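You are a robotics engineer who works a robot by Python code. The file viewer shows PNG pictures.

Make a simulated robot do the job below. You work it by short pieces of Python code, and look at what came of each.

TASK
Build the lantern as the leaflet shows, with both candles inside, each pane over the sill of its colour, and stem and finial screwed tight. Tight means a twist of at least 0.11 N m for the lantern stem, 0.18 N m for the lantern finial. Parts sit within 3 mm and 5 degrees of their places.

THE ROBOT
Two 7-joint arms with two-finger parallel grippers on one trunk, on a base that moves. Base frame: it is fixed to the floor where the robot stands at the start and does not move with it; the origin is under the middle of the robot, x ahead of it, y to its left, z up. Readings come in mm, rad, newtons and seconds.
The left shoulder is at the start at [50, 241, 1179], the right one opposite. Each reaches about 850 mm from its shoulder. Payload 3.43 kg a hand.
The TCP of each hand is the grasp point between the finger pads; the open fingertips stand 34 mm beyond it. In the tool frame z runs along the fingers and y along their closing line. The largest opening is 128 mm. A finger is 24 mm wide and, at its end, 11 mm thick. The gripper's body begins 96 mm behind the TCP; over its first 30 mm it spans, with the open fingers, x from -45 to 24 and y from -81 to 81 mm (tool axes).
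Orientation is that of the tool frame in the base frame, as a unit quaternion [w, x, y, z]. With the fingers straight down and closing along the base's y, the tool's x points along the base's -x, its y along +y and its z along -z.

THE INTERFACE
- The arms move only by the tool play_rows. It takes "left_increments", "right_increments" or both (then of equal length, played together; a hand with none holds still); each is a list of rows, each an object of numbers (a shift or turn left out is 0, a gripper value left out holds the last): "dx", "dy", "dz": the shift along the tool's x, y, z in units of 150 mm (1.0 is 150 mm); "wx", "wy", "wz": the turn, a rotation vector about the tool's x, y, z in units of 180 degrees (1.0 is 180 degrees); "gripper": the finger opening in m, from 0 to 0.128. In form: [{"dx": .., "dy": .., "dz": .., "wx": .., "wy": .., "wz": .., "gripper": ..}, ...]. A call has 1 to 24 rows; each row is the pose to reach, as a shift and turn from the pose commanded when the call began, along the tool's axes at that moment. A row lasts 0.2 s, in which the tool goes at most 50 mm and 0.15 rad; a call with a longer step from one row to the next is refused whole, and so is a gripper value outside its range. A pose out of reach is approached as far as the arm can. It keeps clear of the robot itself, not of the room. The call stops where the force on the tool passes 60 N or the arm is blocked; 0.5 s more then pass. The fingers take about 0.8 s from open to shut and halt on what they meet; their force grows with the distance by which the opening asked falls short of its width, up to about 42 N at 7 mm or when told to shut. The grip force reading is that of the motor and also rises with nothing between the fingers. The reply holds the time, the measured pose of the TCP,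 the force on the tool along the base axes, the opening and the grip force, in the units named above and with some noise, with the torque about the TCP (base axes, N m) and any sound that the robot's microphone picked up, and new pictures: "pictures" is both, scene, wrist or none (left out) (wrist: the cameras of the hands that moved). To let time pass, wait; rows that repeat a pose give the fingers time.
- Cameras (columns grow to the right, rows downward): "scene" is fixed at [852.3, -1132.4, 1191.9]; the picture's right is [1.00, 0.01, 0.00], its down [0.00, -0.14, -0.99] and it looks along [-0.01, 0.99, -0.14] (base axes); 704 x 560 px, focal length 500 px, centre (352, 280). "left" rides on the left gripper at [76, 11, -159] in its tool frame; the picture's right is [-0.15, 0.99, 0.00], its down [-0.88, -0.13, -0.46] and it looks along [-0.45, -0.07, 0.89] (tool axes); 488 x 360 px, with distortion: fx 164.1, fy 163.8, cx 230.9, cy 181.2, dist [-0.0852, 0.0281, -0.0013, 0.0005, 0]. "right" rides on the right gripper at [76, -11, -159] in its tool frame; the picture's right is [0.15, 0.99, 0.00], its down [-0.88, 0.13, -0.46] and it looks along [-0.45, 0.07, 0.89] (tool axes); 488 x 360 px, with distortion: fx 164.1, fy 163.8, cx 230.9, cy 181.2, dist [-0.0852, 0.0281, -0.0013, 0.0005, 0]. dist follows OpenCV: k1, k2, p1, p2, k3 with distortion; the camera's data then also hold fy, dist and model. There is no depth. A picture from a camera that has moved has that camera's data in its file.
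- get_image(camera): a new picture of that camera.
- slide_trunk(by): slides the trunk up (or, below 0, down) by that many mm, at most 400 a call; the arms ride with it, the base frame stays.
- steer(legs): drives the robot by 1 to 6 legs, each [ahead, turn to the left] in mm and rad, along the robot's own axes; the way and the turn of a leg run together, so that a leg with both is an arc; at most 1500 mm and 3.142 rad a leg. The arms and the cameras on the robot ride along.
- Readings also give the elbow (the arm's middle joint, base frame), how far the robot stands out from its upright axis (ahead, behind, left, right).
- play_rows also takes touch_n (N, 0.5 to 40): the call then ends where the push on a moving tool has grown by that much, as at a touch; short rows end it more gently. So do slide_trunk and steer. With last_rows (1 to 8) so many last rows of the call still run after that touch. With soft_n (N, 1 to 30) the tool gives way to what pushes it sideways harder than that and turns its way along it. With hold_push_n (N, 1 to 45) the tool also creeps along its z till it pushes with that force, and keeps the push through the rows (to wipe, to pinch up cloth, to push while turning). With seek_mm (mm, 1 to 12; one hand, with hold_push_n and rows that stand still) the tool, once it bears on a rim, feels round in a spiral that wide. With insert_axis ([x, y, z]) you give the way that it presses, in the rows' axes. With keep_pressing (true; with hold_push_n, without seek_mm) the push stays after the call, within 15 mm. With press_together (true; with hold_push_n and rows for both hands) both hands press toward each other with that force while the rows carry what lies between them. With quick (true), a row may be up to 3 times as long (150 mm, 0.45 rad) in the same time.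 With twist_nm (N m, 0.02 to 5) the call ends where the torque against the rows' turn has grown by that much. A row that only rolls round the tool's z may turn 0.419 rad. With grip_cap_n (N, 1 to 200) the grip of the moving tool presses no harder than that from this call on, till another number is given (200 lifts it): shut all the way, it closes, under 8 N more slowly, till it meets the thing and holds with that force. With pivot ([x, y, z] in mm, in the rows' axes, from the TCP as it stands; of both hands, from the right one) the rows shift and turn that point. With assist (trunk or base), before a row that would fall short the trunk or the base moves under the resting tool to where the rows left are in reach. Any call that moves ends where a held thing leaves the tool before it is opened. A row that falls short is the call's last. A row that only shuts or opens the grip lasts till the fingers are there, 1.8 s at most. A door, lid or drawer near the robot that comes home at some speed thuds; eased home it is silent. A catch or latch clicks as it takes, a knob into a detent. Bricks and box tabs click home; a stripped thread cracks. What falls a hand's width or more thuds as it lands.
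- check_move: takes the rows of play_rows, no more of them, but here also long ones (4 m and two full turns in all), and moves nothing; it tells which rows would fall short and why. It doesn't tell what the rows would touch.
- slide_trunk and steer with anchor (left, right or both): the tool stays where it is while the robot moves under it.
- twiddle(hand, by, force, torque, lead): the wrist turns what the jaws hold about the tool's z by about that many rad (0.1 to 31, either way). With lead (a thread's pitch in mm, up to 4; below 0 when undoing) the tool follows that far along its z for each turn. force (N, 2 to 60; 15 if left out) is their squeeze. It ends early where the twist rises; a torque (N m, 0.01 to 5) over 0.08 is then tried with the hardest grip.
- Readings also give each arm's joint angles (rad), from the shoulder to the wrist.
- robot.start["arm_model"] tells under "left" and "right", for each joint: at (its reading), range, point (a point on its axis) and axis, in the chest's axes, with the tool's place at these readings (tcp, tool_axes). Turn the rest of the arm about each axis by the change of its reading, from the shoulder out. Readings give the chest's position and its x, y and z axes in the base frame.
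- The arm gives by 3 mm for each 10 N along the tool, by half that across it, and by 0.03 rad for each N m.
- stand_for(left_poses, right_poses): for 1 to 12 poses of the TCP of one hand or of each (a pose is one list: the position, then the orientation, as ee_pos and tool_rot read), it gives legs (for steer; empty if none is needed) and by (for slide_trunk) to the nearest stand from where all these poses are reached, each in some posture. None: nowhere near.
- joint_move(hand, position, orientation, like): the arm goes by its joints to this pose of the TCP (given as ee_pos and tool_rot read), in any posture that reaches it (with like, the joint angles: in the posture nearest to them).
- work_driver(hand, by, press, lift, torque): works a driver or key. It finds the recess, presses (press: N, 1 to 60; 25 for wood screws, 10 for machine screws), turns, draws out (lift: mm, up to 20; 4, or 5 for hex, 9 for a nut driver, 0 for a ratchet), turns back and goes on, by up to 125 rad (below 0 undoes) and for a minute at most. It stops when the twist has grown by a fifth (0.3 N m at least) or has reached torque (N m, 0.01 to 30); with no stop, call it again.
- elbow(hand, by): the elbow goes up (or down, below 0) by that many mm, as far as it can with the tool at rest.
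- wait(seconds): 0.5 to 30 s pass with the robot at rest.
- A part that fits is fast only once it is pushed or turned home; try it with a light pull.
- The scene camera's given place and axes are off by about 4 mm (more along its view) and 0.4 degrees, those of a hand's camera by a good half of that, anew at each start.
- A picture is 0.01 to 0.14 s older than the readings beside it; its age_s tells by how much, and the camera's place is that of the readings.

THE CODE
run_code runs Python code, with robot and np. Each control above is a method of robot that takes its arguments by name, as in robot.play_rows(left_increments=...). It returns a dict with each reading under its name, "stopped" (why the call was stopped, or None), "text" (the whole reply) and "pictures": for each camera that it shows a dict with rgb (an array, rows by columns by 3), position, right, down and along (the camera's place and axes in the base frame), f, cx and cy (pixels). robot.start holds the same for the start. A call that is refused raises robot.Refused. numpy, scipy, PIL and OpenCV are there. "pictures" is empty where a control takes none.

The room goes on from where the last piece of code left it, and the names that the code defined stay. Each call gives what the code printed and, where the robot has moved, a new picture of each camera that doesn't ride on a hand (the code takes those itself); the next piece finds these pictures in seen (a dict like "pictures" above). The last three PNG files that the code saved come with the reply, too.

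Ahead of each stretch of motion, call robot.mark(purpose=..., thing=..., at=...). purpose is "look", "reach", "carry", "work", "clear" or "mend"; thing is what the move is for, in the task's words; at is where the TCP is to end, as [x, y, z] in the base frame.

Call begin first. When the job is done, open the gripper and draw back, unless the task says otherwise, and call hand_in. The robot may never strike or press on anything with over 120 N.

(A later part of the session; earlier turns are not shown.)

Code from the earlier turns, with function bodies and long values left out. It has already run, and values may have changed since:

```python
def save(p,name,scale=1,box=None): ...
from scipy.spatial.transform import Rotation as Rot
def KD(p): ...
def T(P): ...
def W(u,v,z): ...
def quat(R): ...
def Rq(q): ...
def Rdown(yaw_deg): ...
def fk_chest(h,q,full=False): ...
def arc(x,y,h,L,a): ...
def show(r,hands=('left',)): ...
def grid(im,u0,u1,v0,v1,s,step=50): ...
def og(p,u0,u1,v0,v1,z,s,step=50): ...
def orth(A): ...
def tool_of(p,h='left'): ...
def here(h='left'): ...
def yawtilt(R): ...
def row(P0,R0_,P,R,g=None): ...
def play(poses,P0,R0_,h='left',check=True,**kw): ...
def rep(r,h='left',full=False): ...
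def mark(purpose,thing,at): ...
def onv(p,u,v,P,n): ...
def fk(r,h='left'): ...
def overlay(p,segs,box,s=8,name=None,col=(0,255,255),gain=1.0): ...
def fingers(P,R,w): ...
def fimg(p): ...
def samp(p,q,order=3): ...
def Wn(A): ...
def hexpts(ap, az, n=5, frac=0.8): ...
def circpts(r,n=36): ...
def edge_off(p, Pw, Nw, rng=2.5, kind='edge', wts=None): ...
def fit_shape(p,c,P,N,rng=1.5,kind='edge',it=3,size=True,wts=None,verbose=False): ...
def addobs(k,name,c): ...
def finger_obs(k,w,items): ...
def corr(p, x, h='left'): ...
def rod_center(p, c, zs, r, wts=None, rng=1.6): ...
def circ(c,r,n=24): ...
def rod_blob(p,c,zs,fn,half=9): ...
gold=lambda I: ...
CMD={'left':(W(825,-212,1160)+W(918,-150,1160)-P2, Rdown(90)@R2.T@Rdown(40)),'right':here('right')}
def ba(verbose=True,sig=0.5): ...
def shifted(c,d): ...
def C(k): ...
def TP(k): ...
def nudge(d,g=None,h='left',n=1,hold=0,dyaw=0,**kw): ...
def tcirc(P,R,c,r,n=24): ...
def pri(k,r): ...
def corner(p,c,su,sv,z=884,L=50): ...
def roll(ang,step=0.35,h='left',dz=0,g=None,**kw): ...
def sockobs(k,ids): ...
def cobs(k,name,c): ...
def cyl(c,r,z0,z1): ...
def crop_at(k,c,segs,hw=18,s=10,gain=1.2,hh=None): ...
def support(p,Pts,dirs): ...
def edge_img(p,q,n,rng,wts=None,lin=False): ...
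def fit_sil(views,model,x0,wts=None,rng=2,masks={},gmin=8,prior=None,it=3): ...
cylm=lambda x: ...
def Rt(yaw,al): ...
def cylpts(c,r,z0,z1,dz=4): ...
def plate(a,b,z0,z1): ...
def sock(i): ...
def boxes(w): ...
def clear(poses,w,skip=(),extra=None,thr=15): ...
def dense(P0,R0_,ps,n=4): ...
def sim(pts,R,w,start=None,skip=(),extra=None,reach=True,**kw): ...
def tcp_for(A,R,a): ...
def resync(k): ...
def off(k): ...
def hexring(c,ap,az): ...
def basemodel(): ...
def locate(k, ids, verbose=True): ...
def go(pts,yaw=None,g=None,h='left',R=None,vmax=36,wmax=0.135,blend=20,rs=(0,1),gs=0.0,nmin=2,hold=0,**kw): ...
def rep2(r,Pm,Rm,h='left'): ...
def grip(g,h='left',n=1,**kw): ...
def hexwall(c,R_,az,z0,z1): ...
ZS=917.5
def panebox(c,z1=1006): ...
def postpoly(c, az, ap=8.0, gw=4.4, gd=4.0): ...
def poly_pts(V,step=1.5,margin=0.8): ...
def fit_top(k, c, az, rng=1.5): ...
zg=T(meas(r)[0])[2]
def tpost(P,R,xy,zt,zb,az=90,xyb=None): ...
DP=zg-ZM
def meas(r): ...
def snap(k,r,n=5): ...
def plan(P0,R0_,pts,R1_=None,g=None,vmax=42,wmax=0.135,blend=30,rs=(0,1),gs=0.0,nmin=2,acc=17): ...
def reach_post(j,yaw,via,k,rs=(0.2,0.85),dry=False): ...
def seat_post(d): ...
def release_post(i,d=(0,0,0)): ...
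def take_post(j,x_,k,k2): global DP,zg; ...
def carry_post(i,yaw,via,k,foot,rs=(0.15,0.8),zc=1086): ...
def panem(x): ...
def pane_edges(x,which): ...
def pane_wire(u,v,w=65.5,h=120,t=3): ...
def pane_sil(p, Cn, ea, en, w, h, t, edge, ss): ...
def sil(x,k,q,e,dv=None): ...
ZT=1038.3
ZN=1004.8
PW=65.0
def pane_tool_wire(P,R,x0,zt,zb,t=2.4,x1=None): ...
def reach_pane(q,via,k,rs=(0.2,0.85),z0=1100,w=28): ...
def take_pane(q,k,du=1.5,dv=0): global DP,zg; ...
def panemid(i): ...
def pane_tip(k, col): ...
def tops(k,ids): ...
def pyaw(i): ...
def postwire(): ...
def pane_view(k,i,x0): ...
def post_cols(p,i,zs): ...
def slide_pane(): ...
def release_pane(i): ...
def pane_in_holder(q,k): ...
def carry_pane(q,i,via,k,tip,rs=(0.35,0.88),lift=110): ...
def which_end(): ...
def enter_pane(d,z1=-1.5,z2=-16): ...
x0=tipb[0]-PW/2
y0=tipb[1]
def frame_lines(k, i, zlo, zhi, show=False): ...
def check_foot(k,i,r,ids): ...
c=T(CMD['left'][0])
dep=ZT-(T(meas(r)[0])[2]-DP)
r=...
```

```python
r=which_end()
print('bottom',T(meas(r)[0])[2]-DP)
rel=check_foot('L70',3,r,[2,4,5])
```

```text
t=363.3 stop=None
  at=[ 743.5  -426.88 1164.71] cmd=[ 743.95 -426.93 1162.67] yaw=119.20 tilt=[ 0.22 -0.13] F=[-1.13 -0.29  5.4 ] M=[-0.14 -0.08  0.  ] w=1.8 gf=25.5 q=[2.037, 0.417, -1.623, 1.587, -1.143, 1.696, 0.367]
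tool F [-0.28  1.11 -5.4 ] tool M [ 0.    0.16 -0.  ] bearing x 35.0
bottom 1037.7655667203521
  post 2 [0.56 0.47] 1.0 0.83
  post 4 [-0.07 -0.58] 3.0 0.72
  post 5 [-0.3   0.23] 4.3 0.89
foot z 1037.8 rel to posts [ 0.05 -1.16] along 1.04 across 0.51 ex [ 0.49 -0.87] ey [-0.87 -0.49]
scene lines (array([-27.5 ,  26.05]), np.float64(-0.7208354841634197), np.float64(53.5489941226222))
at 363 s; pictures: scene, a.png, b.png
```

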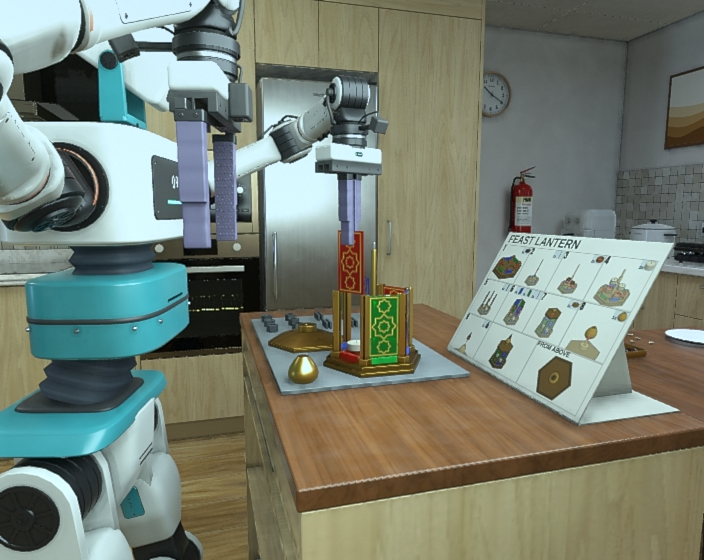

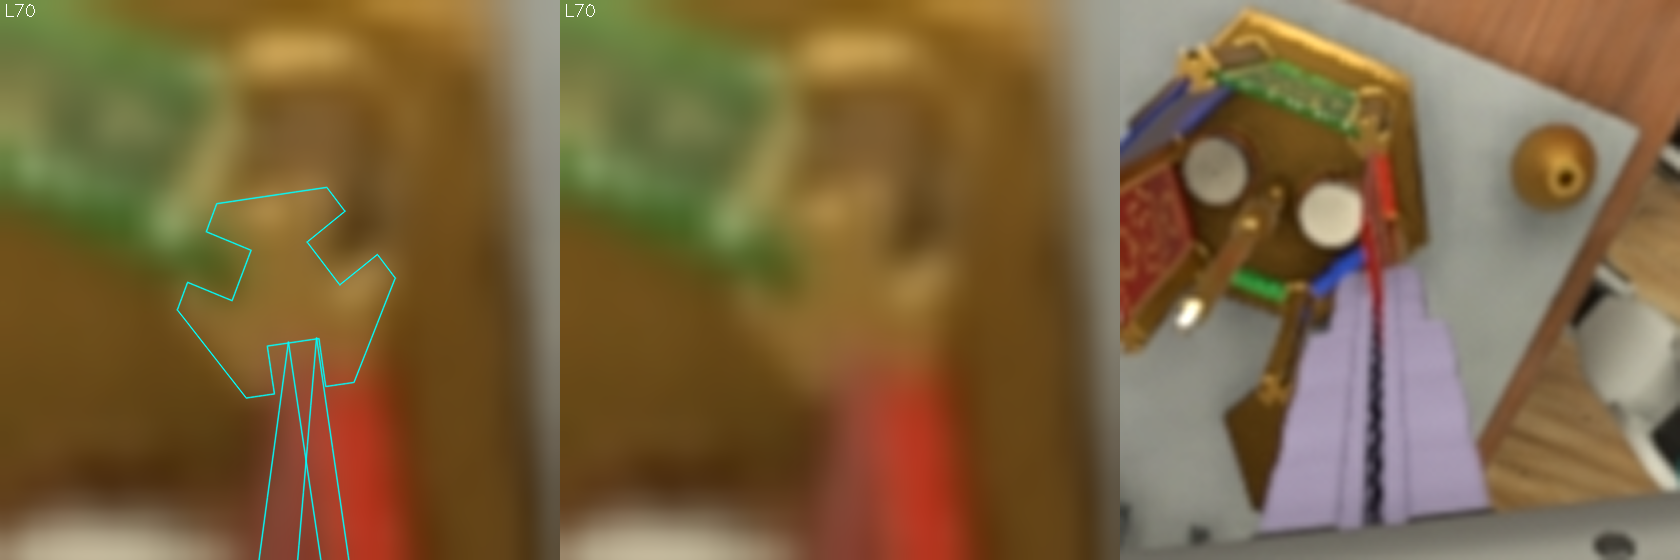

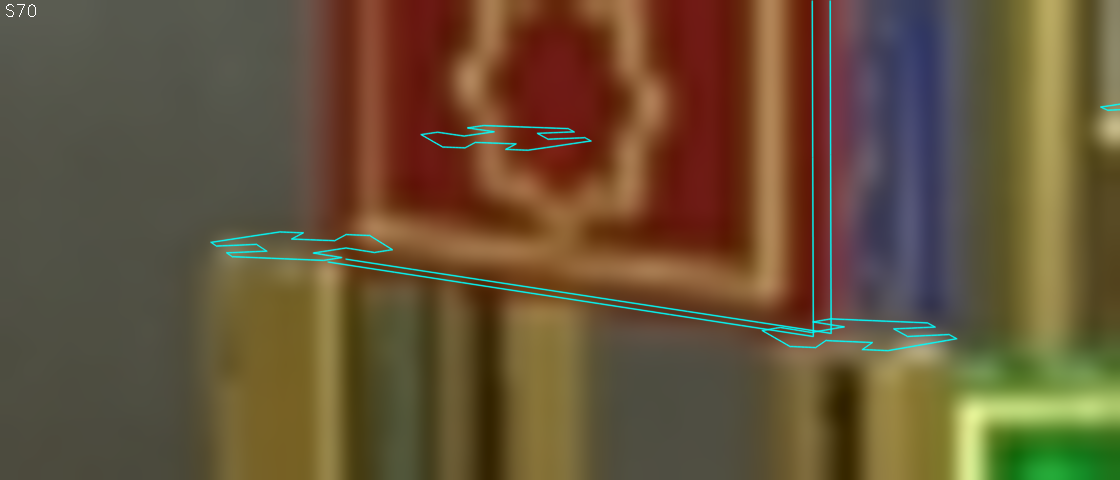

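```python
def pane_pose(base,dz,th,ds,dy=0):
    # base: level pose; near corner raised by dz, pane tipped by th (far corner down), shifted by ds along and dy across
    P0,R0=base; N=np.array([x0+PW/2,y0,DP]); R1=R0@Rot.from_euler('y',th,degrees=True).as_matrix()
    return (P0+R0@N+R0@np.array([ds,dy,-dz])-R1@N,R1,None)
def play_ps(ps,**kw):
    P0,R0=CMD['left']; r=play(list(ps),P0,R0,'left',**kw)
    if r is None: return
    Pm,Rm=meas(r)
    if r['stopped']:
        D=dense(P0,R0,ps,20); j=np.argmin([abs(a[0][2]-Pm[2])*3+np.linalg.norm(a[0]-Pm) for a in D]); CMD['left']=D[j]
    else: CMD['left']=ps[-1][:2]
    rep2(r,Pm,Rm); 
    print('  corners z near/far',[round(T(Pm+Rm@[x0+s*PW/2,y0,DP])[2],1) for s in (1,-1)],'tool F',Rm.T@np.array(r['left_wrist_force']),'tool M',Rm.T@np.array(r['left_ft_torque']))
    return r
mark('mend','red pane',(*panemid(3),ZS+DP))
base=CMD['left']
r=play_ps([pane_pose(base,*a) for a in [(3.2,0.3,0),(4.2,1.8,0),(4.2,3.5,-0.2),(4.2,3.5,-1.3),(4.0,3.5,-2.0)]])
rel=check_foot('L71',3,r,[2,4,5])
```

```text
t=364.5 stop=None
  at=[ 739.11 -417.85 1163.63] cmd=[ 739.25 -418.46 1164.33] yaw=119.18 tilt=[ 1.28 -2.78] F=[-0.98  0.92  0.7 ] M=[ 0.02 -0.02  0.  ] w=1.8 gf=25.7 q=[2.039, 0.485, -1.607, 1.674, -1.155, 1.655, 0.387]
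  corners z near/far [np.float64(1038.7), np.float64(1035.2)] tool F [-1.24  0.41 -0.77] tool M [ 0.02 -0.01  0.  ]
  post 2 [-0.14  0.41] -0.0 0.8
  post 4 [-0.25  0.25] 1.1 0.79
  post 5 [-0.81  0.64] 2.8 0.91
foot z 1037.0 rel to posts [-1.54  1.61] along -2.15 across 0.57 ex [ 0.49 -0.87] ey [-0.87 -0.49]
scene lines (array([-29.12,  29.39]), np.float64(0.13727650801289037), np.float64(58.510259774650706))
at 365 s; pictures: scene, a.png, b.png
```

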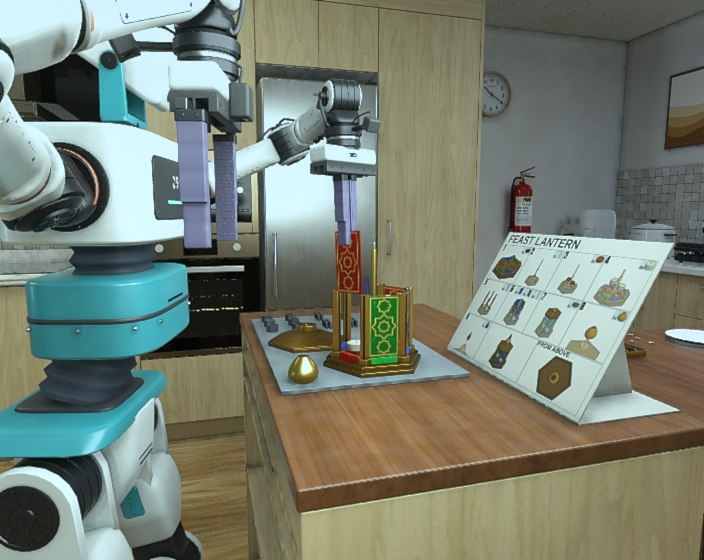

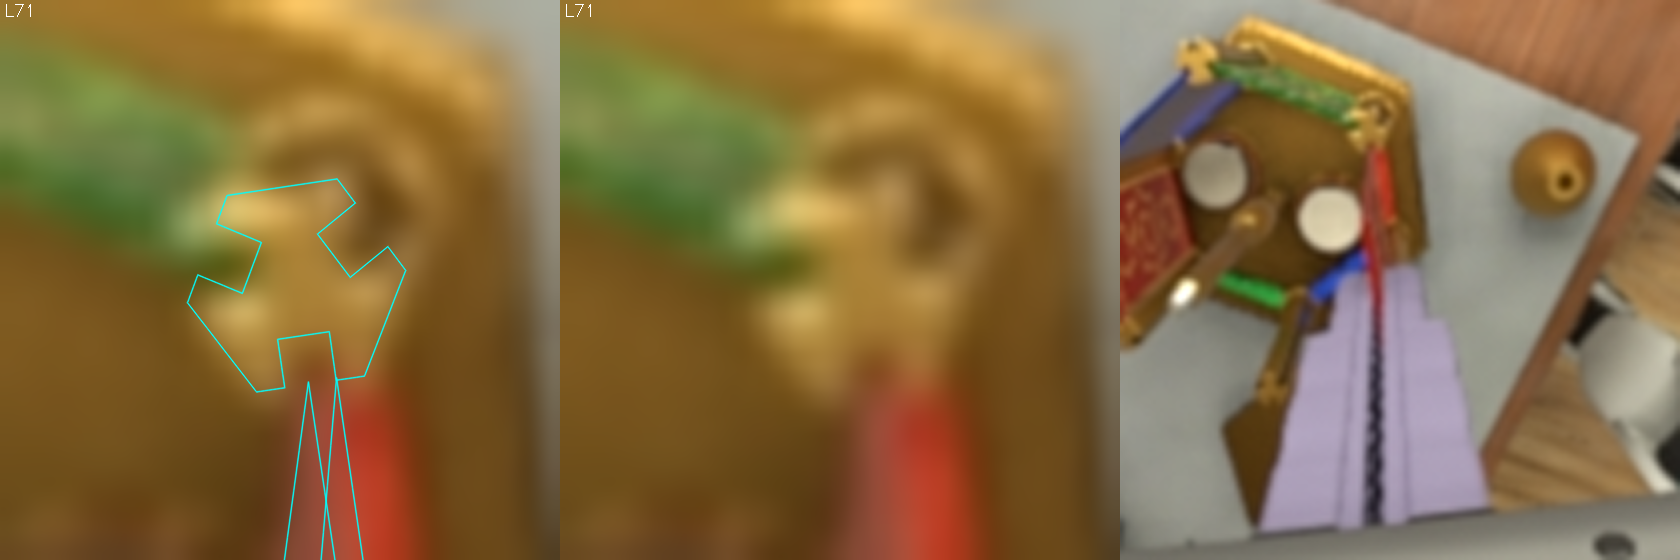

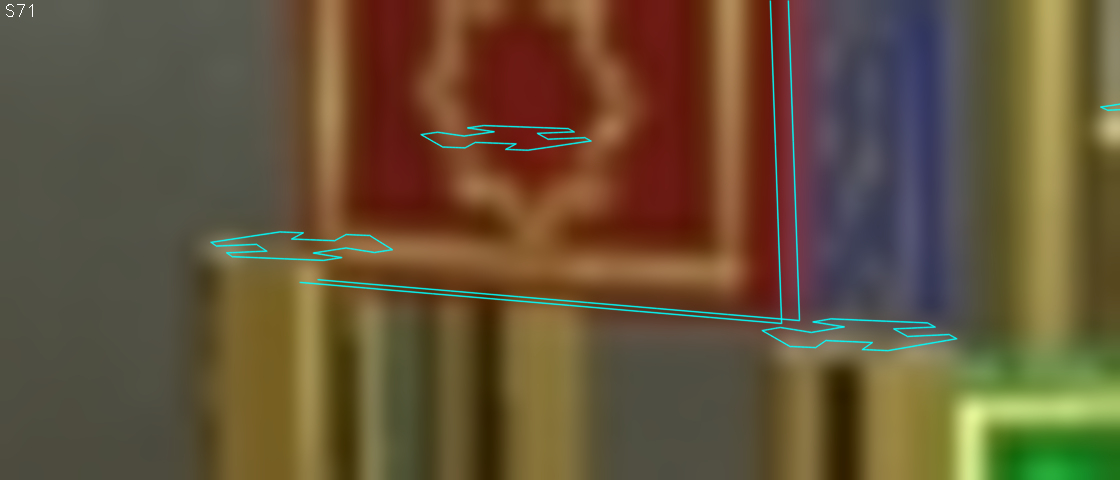

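```python
mark('carry','red pane',(*panemid(3),ZS+DP))
ps=[pane_pose(base,*a) for a in [(3.8,3.5,-1.7,-0.6),(2,3.5,-1.6,-0.6),(0,3.3,-1.6,-0.6),(-2,2.8,-1.5,-0.6),(-5,1.9,-1.2,-0.6),(-8,0.9,-0.9,-0.6),(-11,0,-0.7,-0.6)]]
r=play_ps(ps,touch_n=4)
dep=ZT-(T(meas(r)[0])[2]-DP); print('below post tops',round(dep,1))
if dep>10 and not r['stopped']: r,zb=slide_pane()
```

```text
t=366.3 stop=None
  at=[ 742.99 -425.81 1151.49] cmd=[ 744.14 -426.03 1151.67] yaw=119.20 tilt=[-0.05  0.15] F=[ 0.26  0.86 -0.7 ] M=[ 0.03 -0.01  0.  ] w=1.8 gf=26.4 q=[2.018, 0.426, -1.632, 1.611, -1.159, 1.681, 0.374]
  corners z near/far [np.float64(1024.4), np.float64(1024.6)] tool F [-0.62 -0.65  0.7 ] tool M [ 0.02 -0.02 -0.  ]
below post tops 13.8
t=371.4 stop=stopped in row 14 (left hand): the force on the tool changed by as much as was asked; the comma
  at=[ 742.93 -425.11 1044.15] cmd=[ 744.14 -426.03 1044.2 ] yaw=119.12 tilt=[0.08 0.  ] F=[-0.17 -0.57  0.7 ] M=[ 0.01 -0.03 -0.04] w=1.8 gf=26.2 q=[1.847, 0.457, -1.728, 1.742, -1.333, 1.497, 0.435]
pane bottom 917.2
at 371 s; pictures: scene
```

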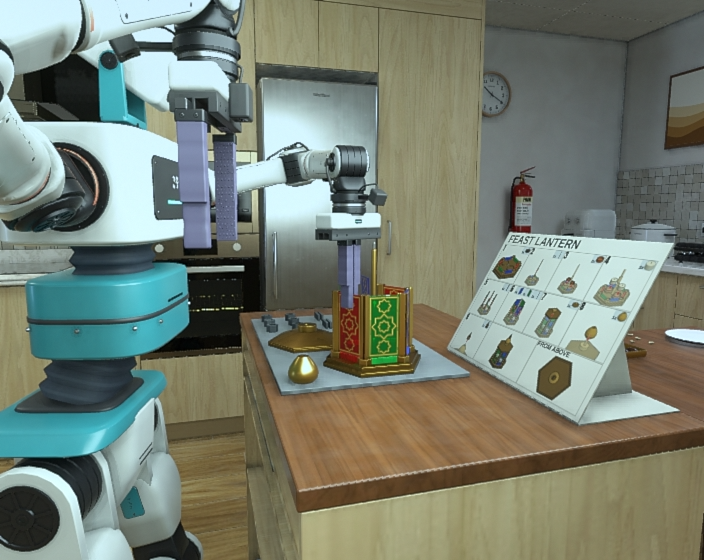

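```python
release_pane(3)
r=reach_pane('g1',[(752,-330,1100)],'L72',w=16)
print(pane_in_holder('g1','L72'), off('L72'))
```

```text
t=372.1 stop=None
  at=[ 742.94 -424.87 1044.01] cmd=[ 744.14 -426.03 1044.2 ] yaw=119.12 tilt=[0.06 0.01] F=[ 1.18 -0.25  0.3 ] M=[-0.04 -0.04  0.  ] w=15.8 gf=0.0 q=[1.847, 0.457, -1.73, 1.742, -1.333, 1.497, 0.435]
18 rows every row is in reach {'stem': (12.3, 'body', 0), 'pane3': (7.8, 'tip-1', 6), 'g1': (14.8, 'tip1', 71)}
t=376.1 stop=None
  at=[ 851.99   37.27 1052.5 ] cmd=[ 851.2   35.8 1052. ] yaw=90.18 tilt=[-0.23  0.16] F=[-0.83  0.36  0.4 ] M=[0.01 0.02 0.04] w=18.1 gf=0.1 q=[1.829, 1.34, -1.695, 1.349, -1.543, 1.712, -1.319]
[[-1.12  0.13]
 [ 1.99  0.02]] [-0.79 -1.47 -0.5 ]
at 376 s; pictures: scene, a.png
```

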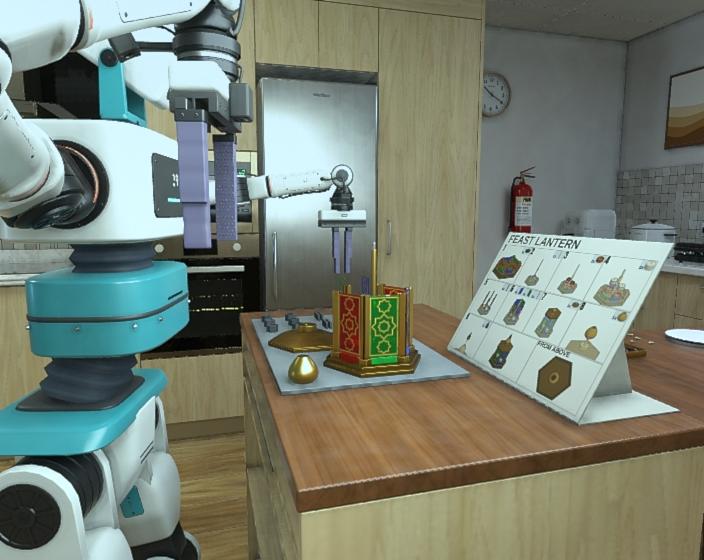

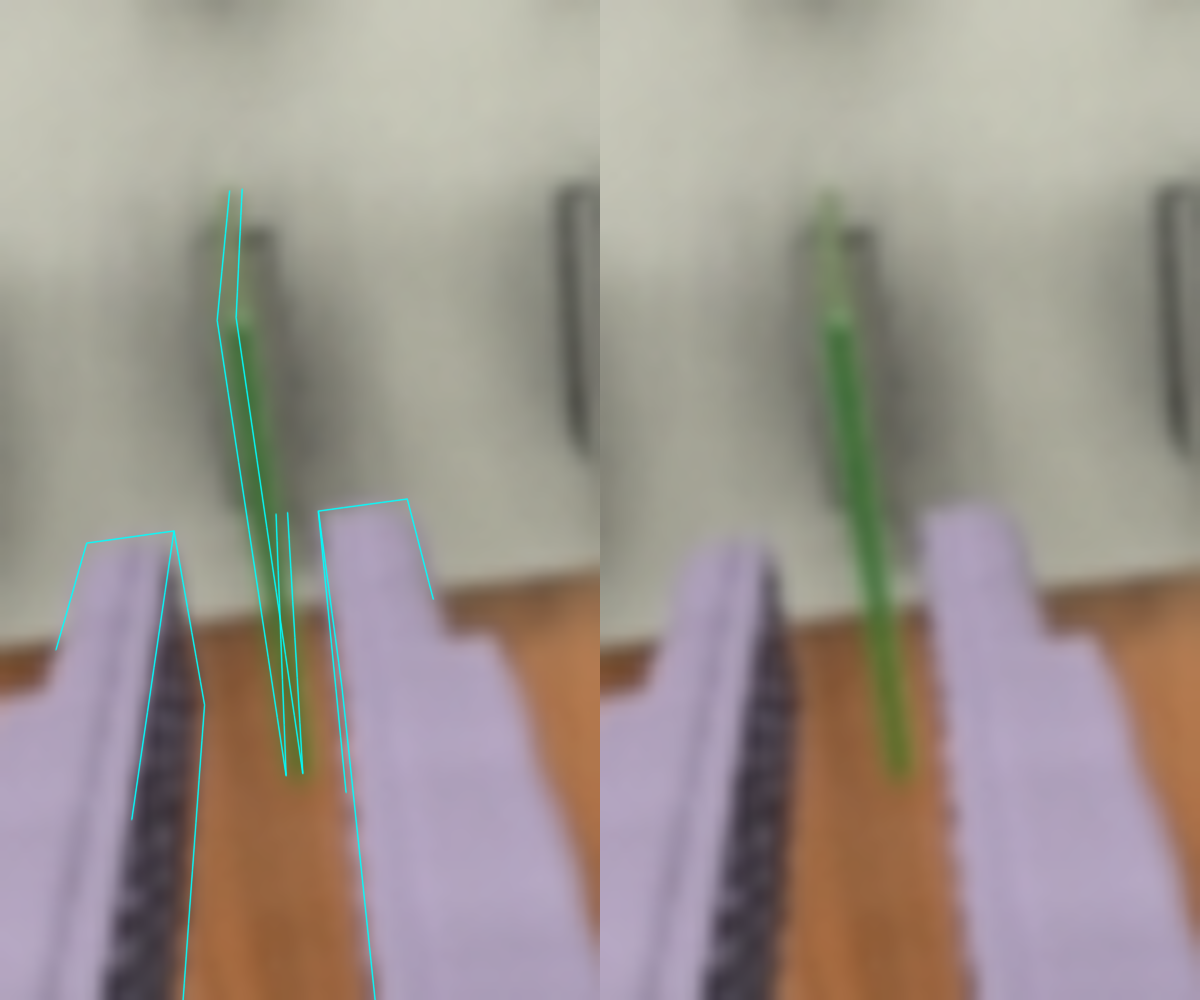

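```python
r=take_pane('g1','L72',du=1.8,dv=0.3)
snap('L73',r); tip=pane_tip('L73','g'); print(tip,zg,DP)
P,R=TP('L73')
a=overlay(C('L73'),pane_tool_wire(P,R,tip[0]-PW/2,zg-ZN,DP),(205,105,265,205),10,gain=1.3); b=overlay(C('L73'),[],(205,105,265,205),10,gain=1.3); save(np.hstack([a,b]),'a.png')
def level_base(i):
    # level pose whose foot is centred over sill i at the height of the post tops
    R=Rdown(pyaw(i)); return (W(*panemid(i),ZT)-R@np.array([x0,y0,DP]),R)
def carry_path(i,via,lift=110):
    Ph,Rh,_=pane_pose(level_base(i),7,3.5,1.0); Th=T(Ph); zc=Th[2]+14; c=T(CMD['left'][0])
    return [c+[0,0,lift]]+[(*v,zc) for v in via]+[(*Th[:2],zc),Th],Rh
x0=tip[0]+0.7-PW/2; y0=tip[1]*0.7
path,Rh=carry_path(1,[]); kw=dict(rs=(0.3,0.88),blend=[60,10],vmax=42)
print(path); sim(path,Rh,2.4,extra={'pane':([-33,-1.5,10],[33,1.5,DP])},**kw)
```

```text
t=377.2 stop=None
  at=[ 851.9    35.53 1015.58] cmd=[ 852.53   35.22 1014.5 ] yaw=90.15 tilt=[-0.26  0.15] F=[-0.72 -0.31  0.1 ] M=[ 0.01 -0.01 -0.01] w=18.1 gf=0.1 q=[1.752, 1.354, -1.716, 1.374, -1.539, 1.614, -1.311]
t=378.6 stop=None
  at=[ 852.36   36.07 1015.24] cmd=[ 852.53   35.22 1014.5 ] yaw=90.17 tilt=[0.07 0.16] F=[ 2.42  0.42 -1.  ] M=[ 0.02 -0.18 -0.01] w=2.3 gf=25.9 q=[1.752, 1.356, -1.716, 1.377, -1.543, 1.611, -1.311]
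(np.float64(33.200000000000216), np.float64(-1.0207092269079872), np.float64(0.04128224394815527)) 1015.2384596948352 127.73845969483523
[array([ 852.53,   35.22, 1124.5 ]), (np.float64(794.9953841265055), np.float64(-331.69216639664506), np.float64(1184.7306562279923)), array([ 795.  , -331.69, 1170.73])]
20 rows every row is in reach {'set2': (3.2, 'pane', 79), 'set1': (5.5, 'pane', 79), 'pane0': (10.2, 'pane', 79)}
at 379 s; pictures: scene, a.png
```

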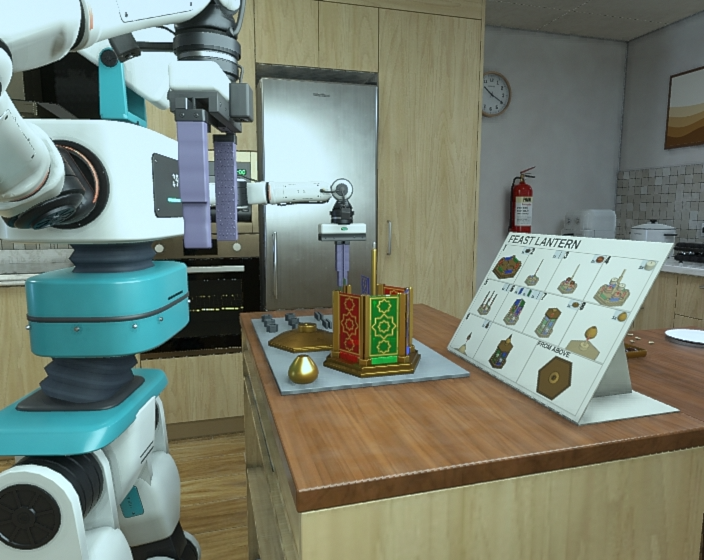

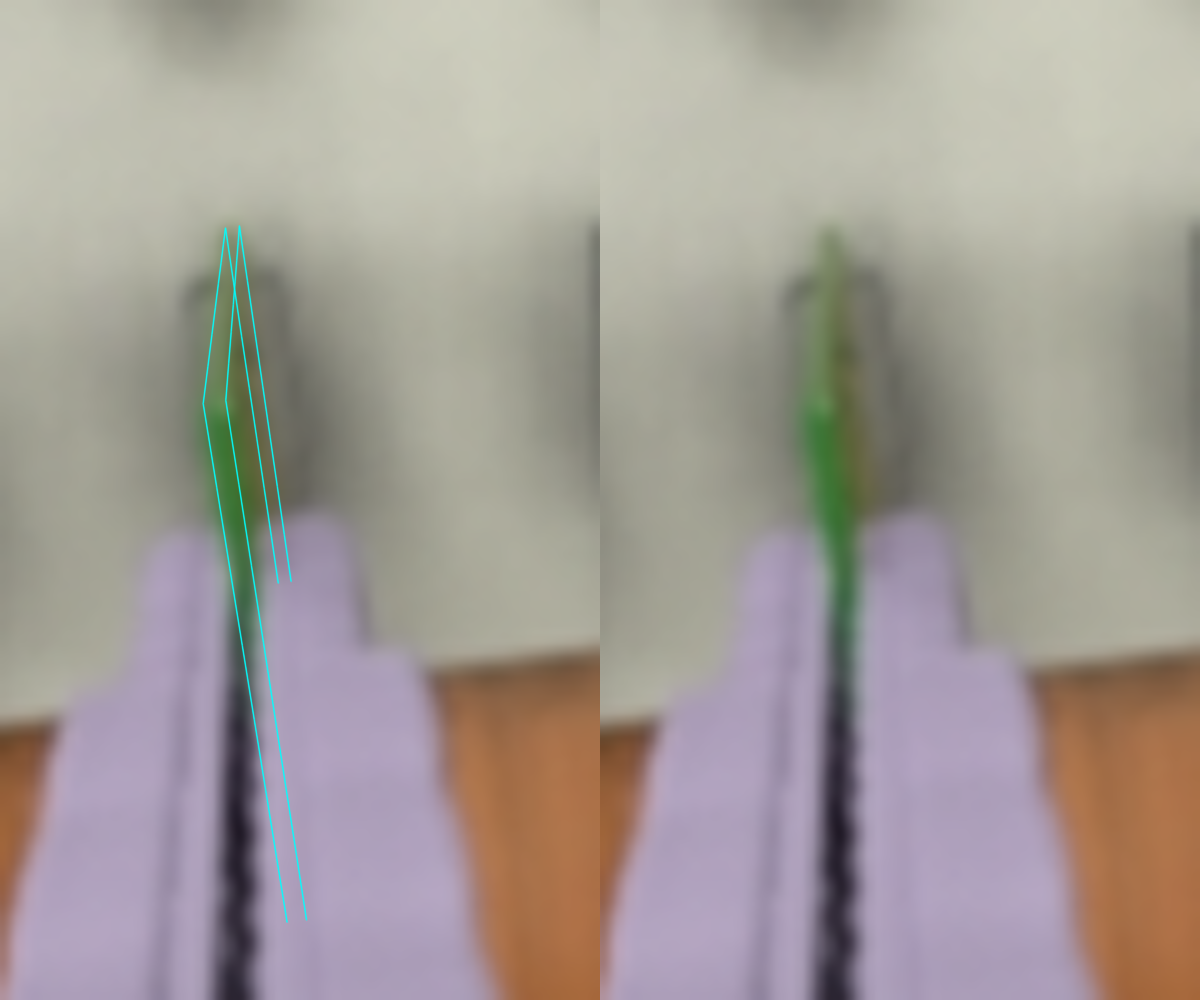

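```python
y0=-0.45
path,Rh=carry_path(1,[]); path[0]=path[0]+[2.5,0,0]
mark('carry','green pane',(*panemid(1),ZS+DP))
r=go(path,R=Rh,**kw)
rel=check_foot('L74',1,r,[0,1,4,5])
```

```text
t=383.1 stop=None
  at=[ 795.3  -331.55 1172.21] cmd=[ 795.   -331.43 1170.73] yaw=179.05 tilt=[ 3.18 -0.1 ] F=[ 0.1  -0.35  0.1 ] M=[-0.   -0.01  0.  ] w=2.1 gf=25.4 q=[2.056, 0.663, -1.651, 1.628, -1.225, 1.747, 1.201]
  post 0 [-0.26  0.2 ] -1.7 0.9
  post 1 [-0.01 -0.41] -1.0 0.8
  post 4 [ 0.67 -0.15] 2.5 0.88
  post 5 [0.11 0.09] 1.1 0.84
foot z 1044.7 rel to posts [ 0.52 -0.16] along 0.53 across 0.15 ex [ 1.   -0.02] ey [-0.02 -1.  ]
scene lines (array([-28.29,  23.31]), np.float64(-2.4907655201731522), np.float64(51.60313618565028))
at 383 s; pictures: scene, a.png, b.png
```

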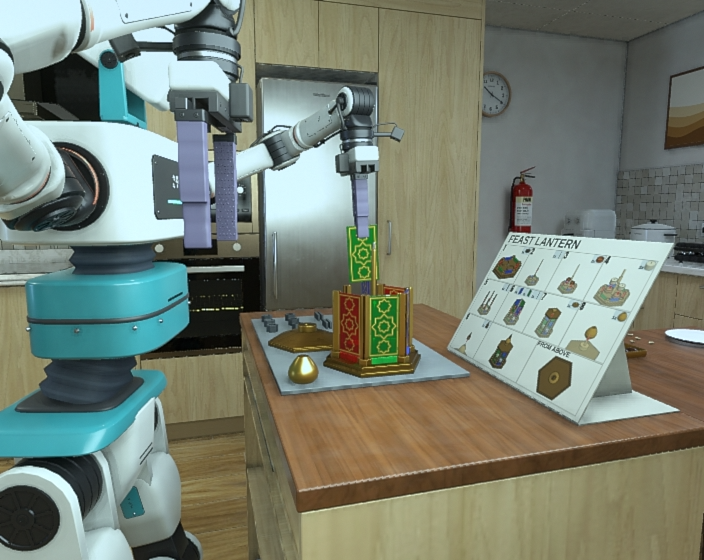

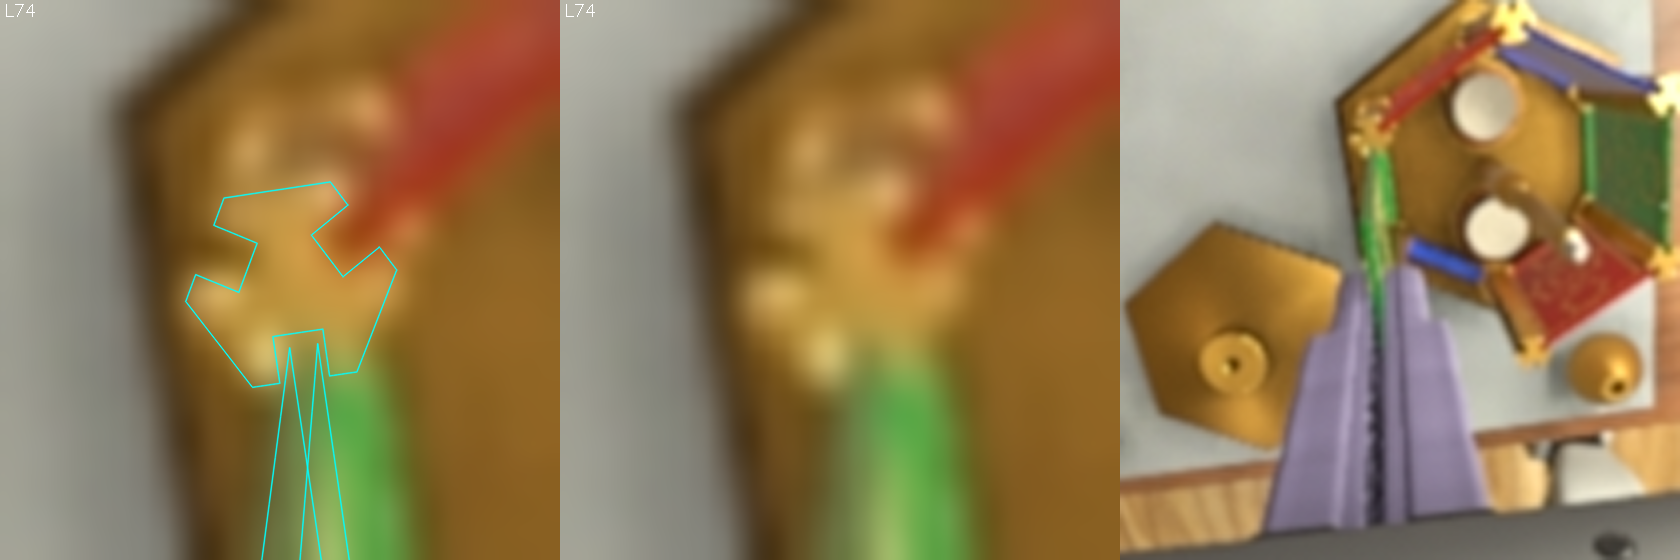

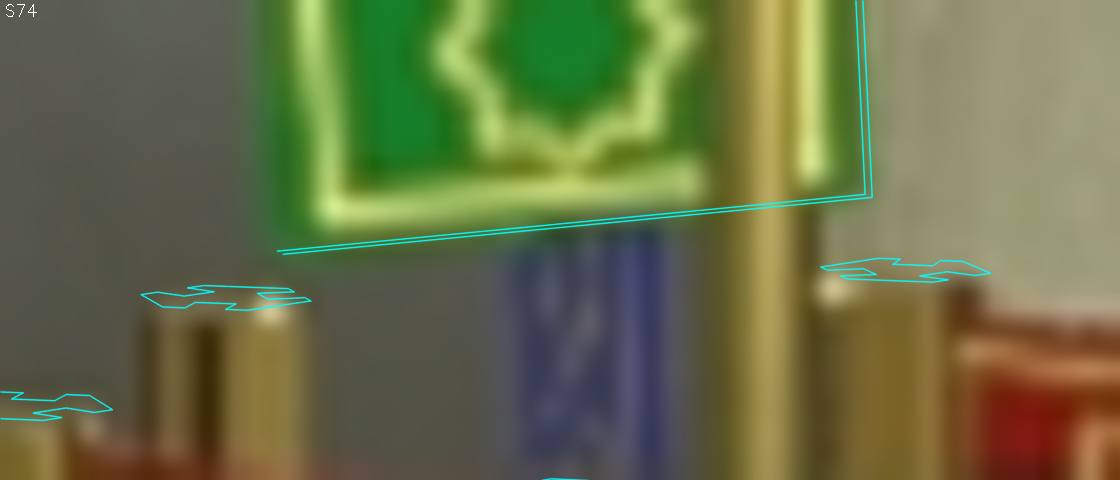

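```python
def insert_pane(i,ds=0,dy=0,dz=0):
    b=level_base(i)
    seq=[(4,3.5,1.0),(2,3.5,1.0),(0.4,3.5,1.0),(0.2,3.5,-0.4),(0,3.5,-1.6),(-1.5,3.5,-1.7),(-3.5,3.3,-1.7),(-6,2.7,-1.5),(-9,1.8,-1.2),(-12,0.9,-0.9),(-15,0,-0.7)]
    r=play_ps([pane_pose(b,z+dz,t,s+ds,dy) for z,t,s in seq],touch_n=4)
    dep=ZT-(T(meas(r)[0])[2]-DP); print('below post tops',round(dep,1)); return r,dep
r,dep=insert_pane(1,ds=0.3,dy=-0.1,dz=-0.5)
if dep>10 and not r['stopped']: r,zb=slide_pane()
```

```text
t=385.8 stop=None
  at=[ 800.98 -331.24 1151.6 ] cmd=[ 801.34 -331.43 1150.54] yaw=178.95 tilt=[-0.35 -0.16] F=[-0.7   0.11 -0.9 ] M=[0. 0. 0.] w=2.1 gf=25.4 q=[2.03, 0.653, -1.693, 1.581, -1.199, 1.724, 1.157]
  corners z near/far [np.float64(1023.7), np.float64(1024.0)] tool F [-0.7 -0.1  0.9] tool M [0. 0. 0.]
below post tops 14.4
t=390.9 stop=stopped in row 13 (left hand): the force on the tool changed by as much as was asked; the comma
  at=[ 801.04 -330.72 1045.84] cmd=[ 801.34 -331.43 1045.72] yaw=178.95 tilt=[-0.03 -0.16] F=[0.69 0.21 0.8 ] M=[ 0.01 -0.04  0.05] w=2.1 gf=25.5 q=[1.855, 0.702, -1.765, 1.712, -1.356, 1.532, 1.208]
pane bottom 918.1
at 391 s; pictures: scene
```

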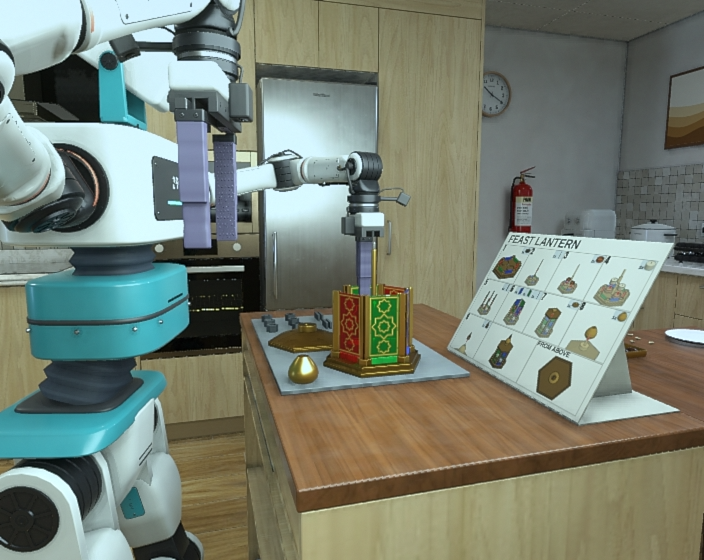

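```python
release_pane(1)
r=reach_pane('b1',[],'L75',w=16)
print(pane_in_holder('b1','L75'), off('L75'))
```

```text
t=391.8 stop=None
  at=[ 800.99 -330.7  1045.76] cmd=[ 801.34 -331.43 1045.72] yaw=178.95 tilt=[-0.04 -0.15] F=[-0.33 -0.74  0.2 ] M=[ 0.05  0.03 -0.01] w=15.8 gf=0.1 q=[1.855, 0.702, -1.765, 1.712, -1.356, 1.532, 1.208]
20 rows every row is in reach {'stem': (13.9, 'body', 0), 'pane1': (7.6, 'tip-1', 0), 'b1': (14.8, 'tip1', 79)}
t=396.1 stop=None
  at=[ 921.82   36.6  1051.53] cmd=[ 921.4   36.  1052. ] yaw=89.73 tilt=[-0.03  0.25] F=[-0.08  0.44  0.6 ] M=[0.01 0.02 0.01] w=18.1 gf=0.0 q=[1.763, 1.08, -1.672, 0.925, -1.543, 1.681, -1.494]
[[-1.3   0.21]
 [ 1.95  0.03]] [-0.42 -0.6   0.47]
at 396 s; pictures: scene, a.png
```

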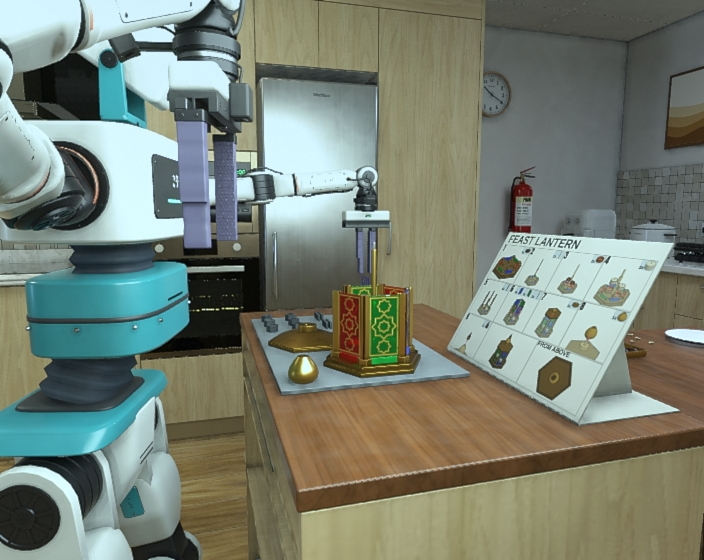

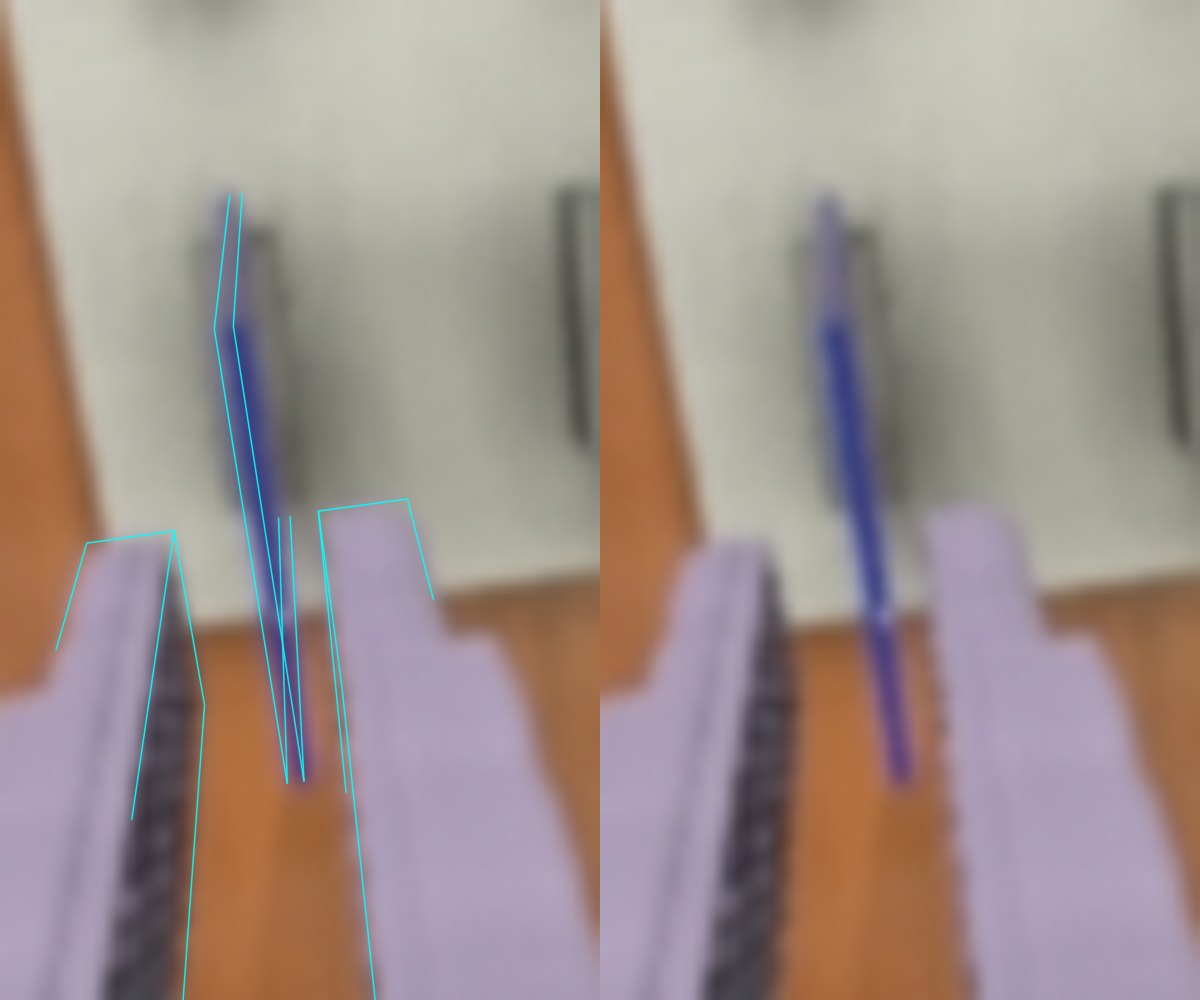

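```python
r=take_pane('b1','L75',du=2.5,dv=0)
snap('L76',r); tip=pane_tip('L76','b'); print(tip,zg,DP)
P,R=TP('L76')
a=overlay(C('L76'),pane_tool_wire(P,R,tip[0]-PW/2,zg-ZN,DP),(205,105,265,205),10,gain=1.3); b=overlay(C('L76'),[],(205,105,265,205),10,gain=1.3); save(np.hstack([a,b]),'a.png')
x0=tip[0]+0.7-PW/2; y0=-0.45
path,Rh=carry_path(2,[(790,-170)],lift=100); kw=dict(rs=(0.3,0.88),blend=[55,60,10],vmax=42)
print(path); sim(path,Rh,2.4,extra={'pane':([-33,-1.5,10],[33,1.5,DP])},**kw)
```

```text
t=397.4 stop=None
  at=[ 922.18   36.16 1015.27] cmd=[ 923.65   35.64 1015.08] yaw=89.88 tilt=[-0.02  0.2 ] F=[-0.02 -0.41  0.9 ] M=[ 0.03 -0.01 -0.01] w=18.1 gf=0.0 q=[1.724, 1.091, -1.738, 0.944, -1.497, 1.587, -1.485]
t=398.3 stop=None
  at=[ 922.31   36.15 1015.24] cmd=[ 923.65   35.64 1015.08] yaw=89.89 tilt=[0.01 0.2 ] F=[ 1.02 -0.41  0.3 ] M=[-0.   -0.01  0.  ] w=1.9 gf=25.0 q=[1.724, 1.091, -1.737, 0.944, -1.497, 1.587, -1.485]
(np.float64(33.200000000000216), np.float64(-1.0552369474466317), np.float64(0.06313194203810052)) 1015.244790541758 127.744790541758
[array([ 923.65,   35.64, 1115.08]), (790, -170, np.float64(1184.7369752666095)), (np.float64(750.1501528718699), np.float64(-355.42737887344333), np.float64(1184.7369752666095)), array([ 750.15, -355.43, 1170.74])]
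17 rows every row is in reach {'set2': (3.2, 'pane', 67), 'set3': (5.5, 'pane', 67), 'pane1': (6.5, 'pane', 67), 'pane3': (10.2, 'pane', 67)}
at 398 s; pictures: scene, a.png
```

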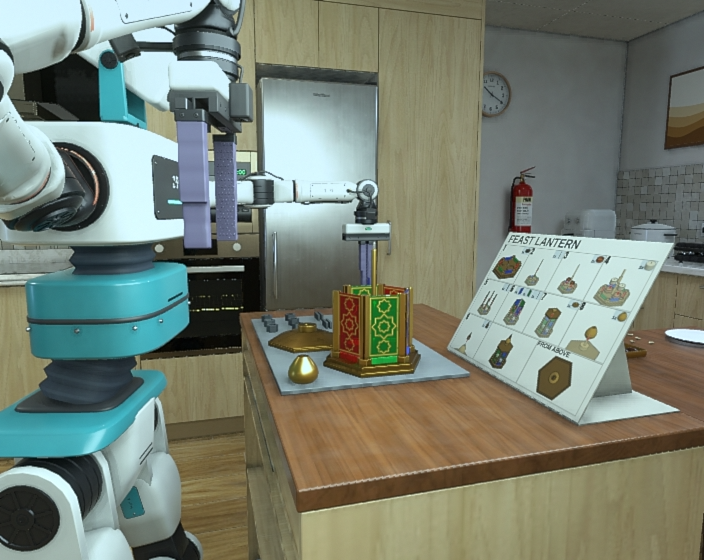

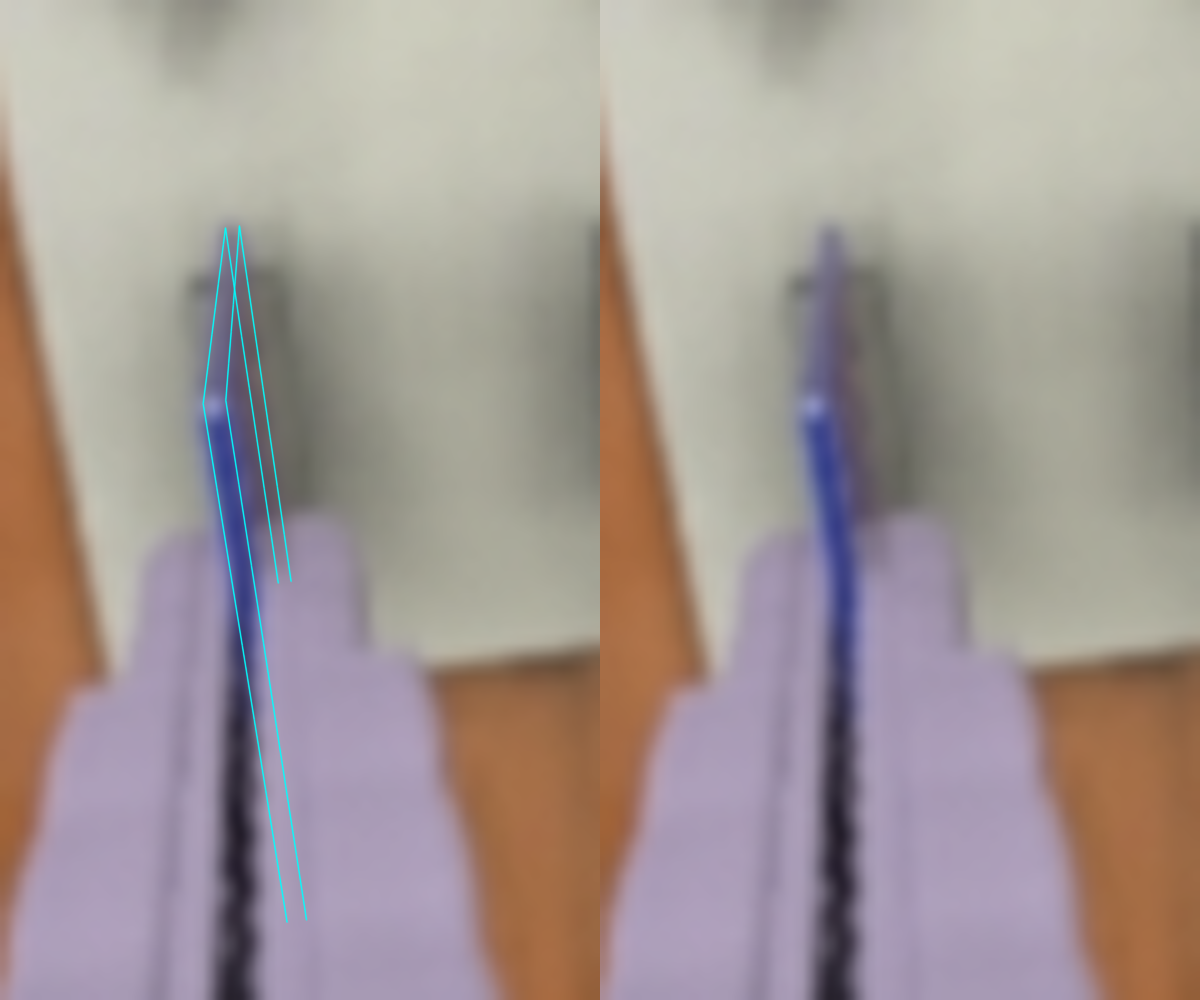

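```python
y0=-0.6
path,Rh=carry_path(2,[(790,-170)],lift=100)
mark('carry','blue pane',(*panemid(2),ZS+DP))
r=go(path,R=Rh,**kw)
rel=check_foot('L77',2,r,[3,4,5,0])
```

```text
t=402.1 stop=None
  at=[ 750.35 -354.91 1169.01] cmd=[ 750.02 -355.35 1170.74] yaw=59.31 tilt=[-2.   -2.68] F=[-0.48  0.14  0.  ] M=[0.03 0.02 0.02] w=1.8 gf=25.0 q=[2.005, 0.653, -1.555, 1.698, -1.138, 1.758, -0.764]
  post 3 [-0.57  1.31] 4.2 0.86
  post 4 [-0.32  1.64] -0.5 0.98
  post 5 [-0.45  1.59] 3.5 0.91
  post 0 [-1.13  1.1 ] -0.7 0.85
foot z 1041.6 rel to posts [-0.03 -1.18] along 1.03 across -0.58 ex [-0.51 -0.86] ey [-0.86  0.51]
scene lines (array([-30.12,  23.51]), np.float64(-3.306591591043789), np.float64(53.62398307509365))
at 402 s; pictures: scene, a.png, b.png
```

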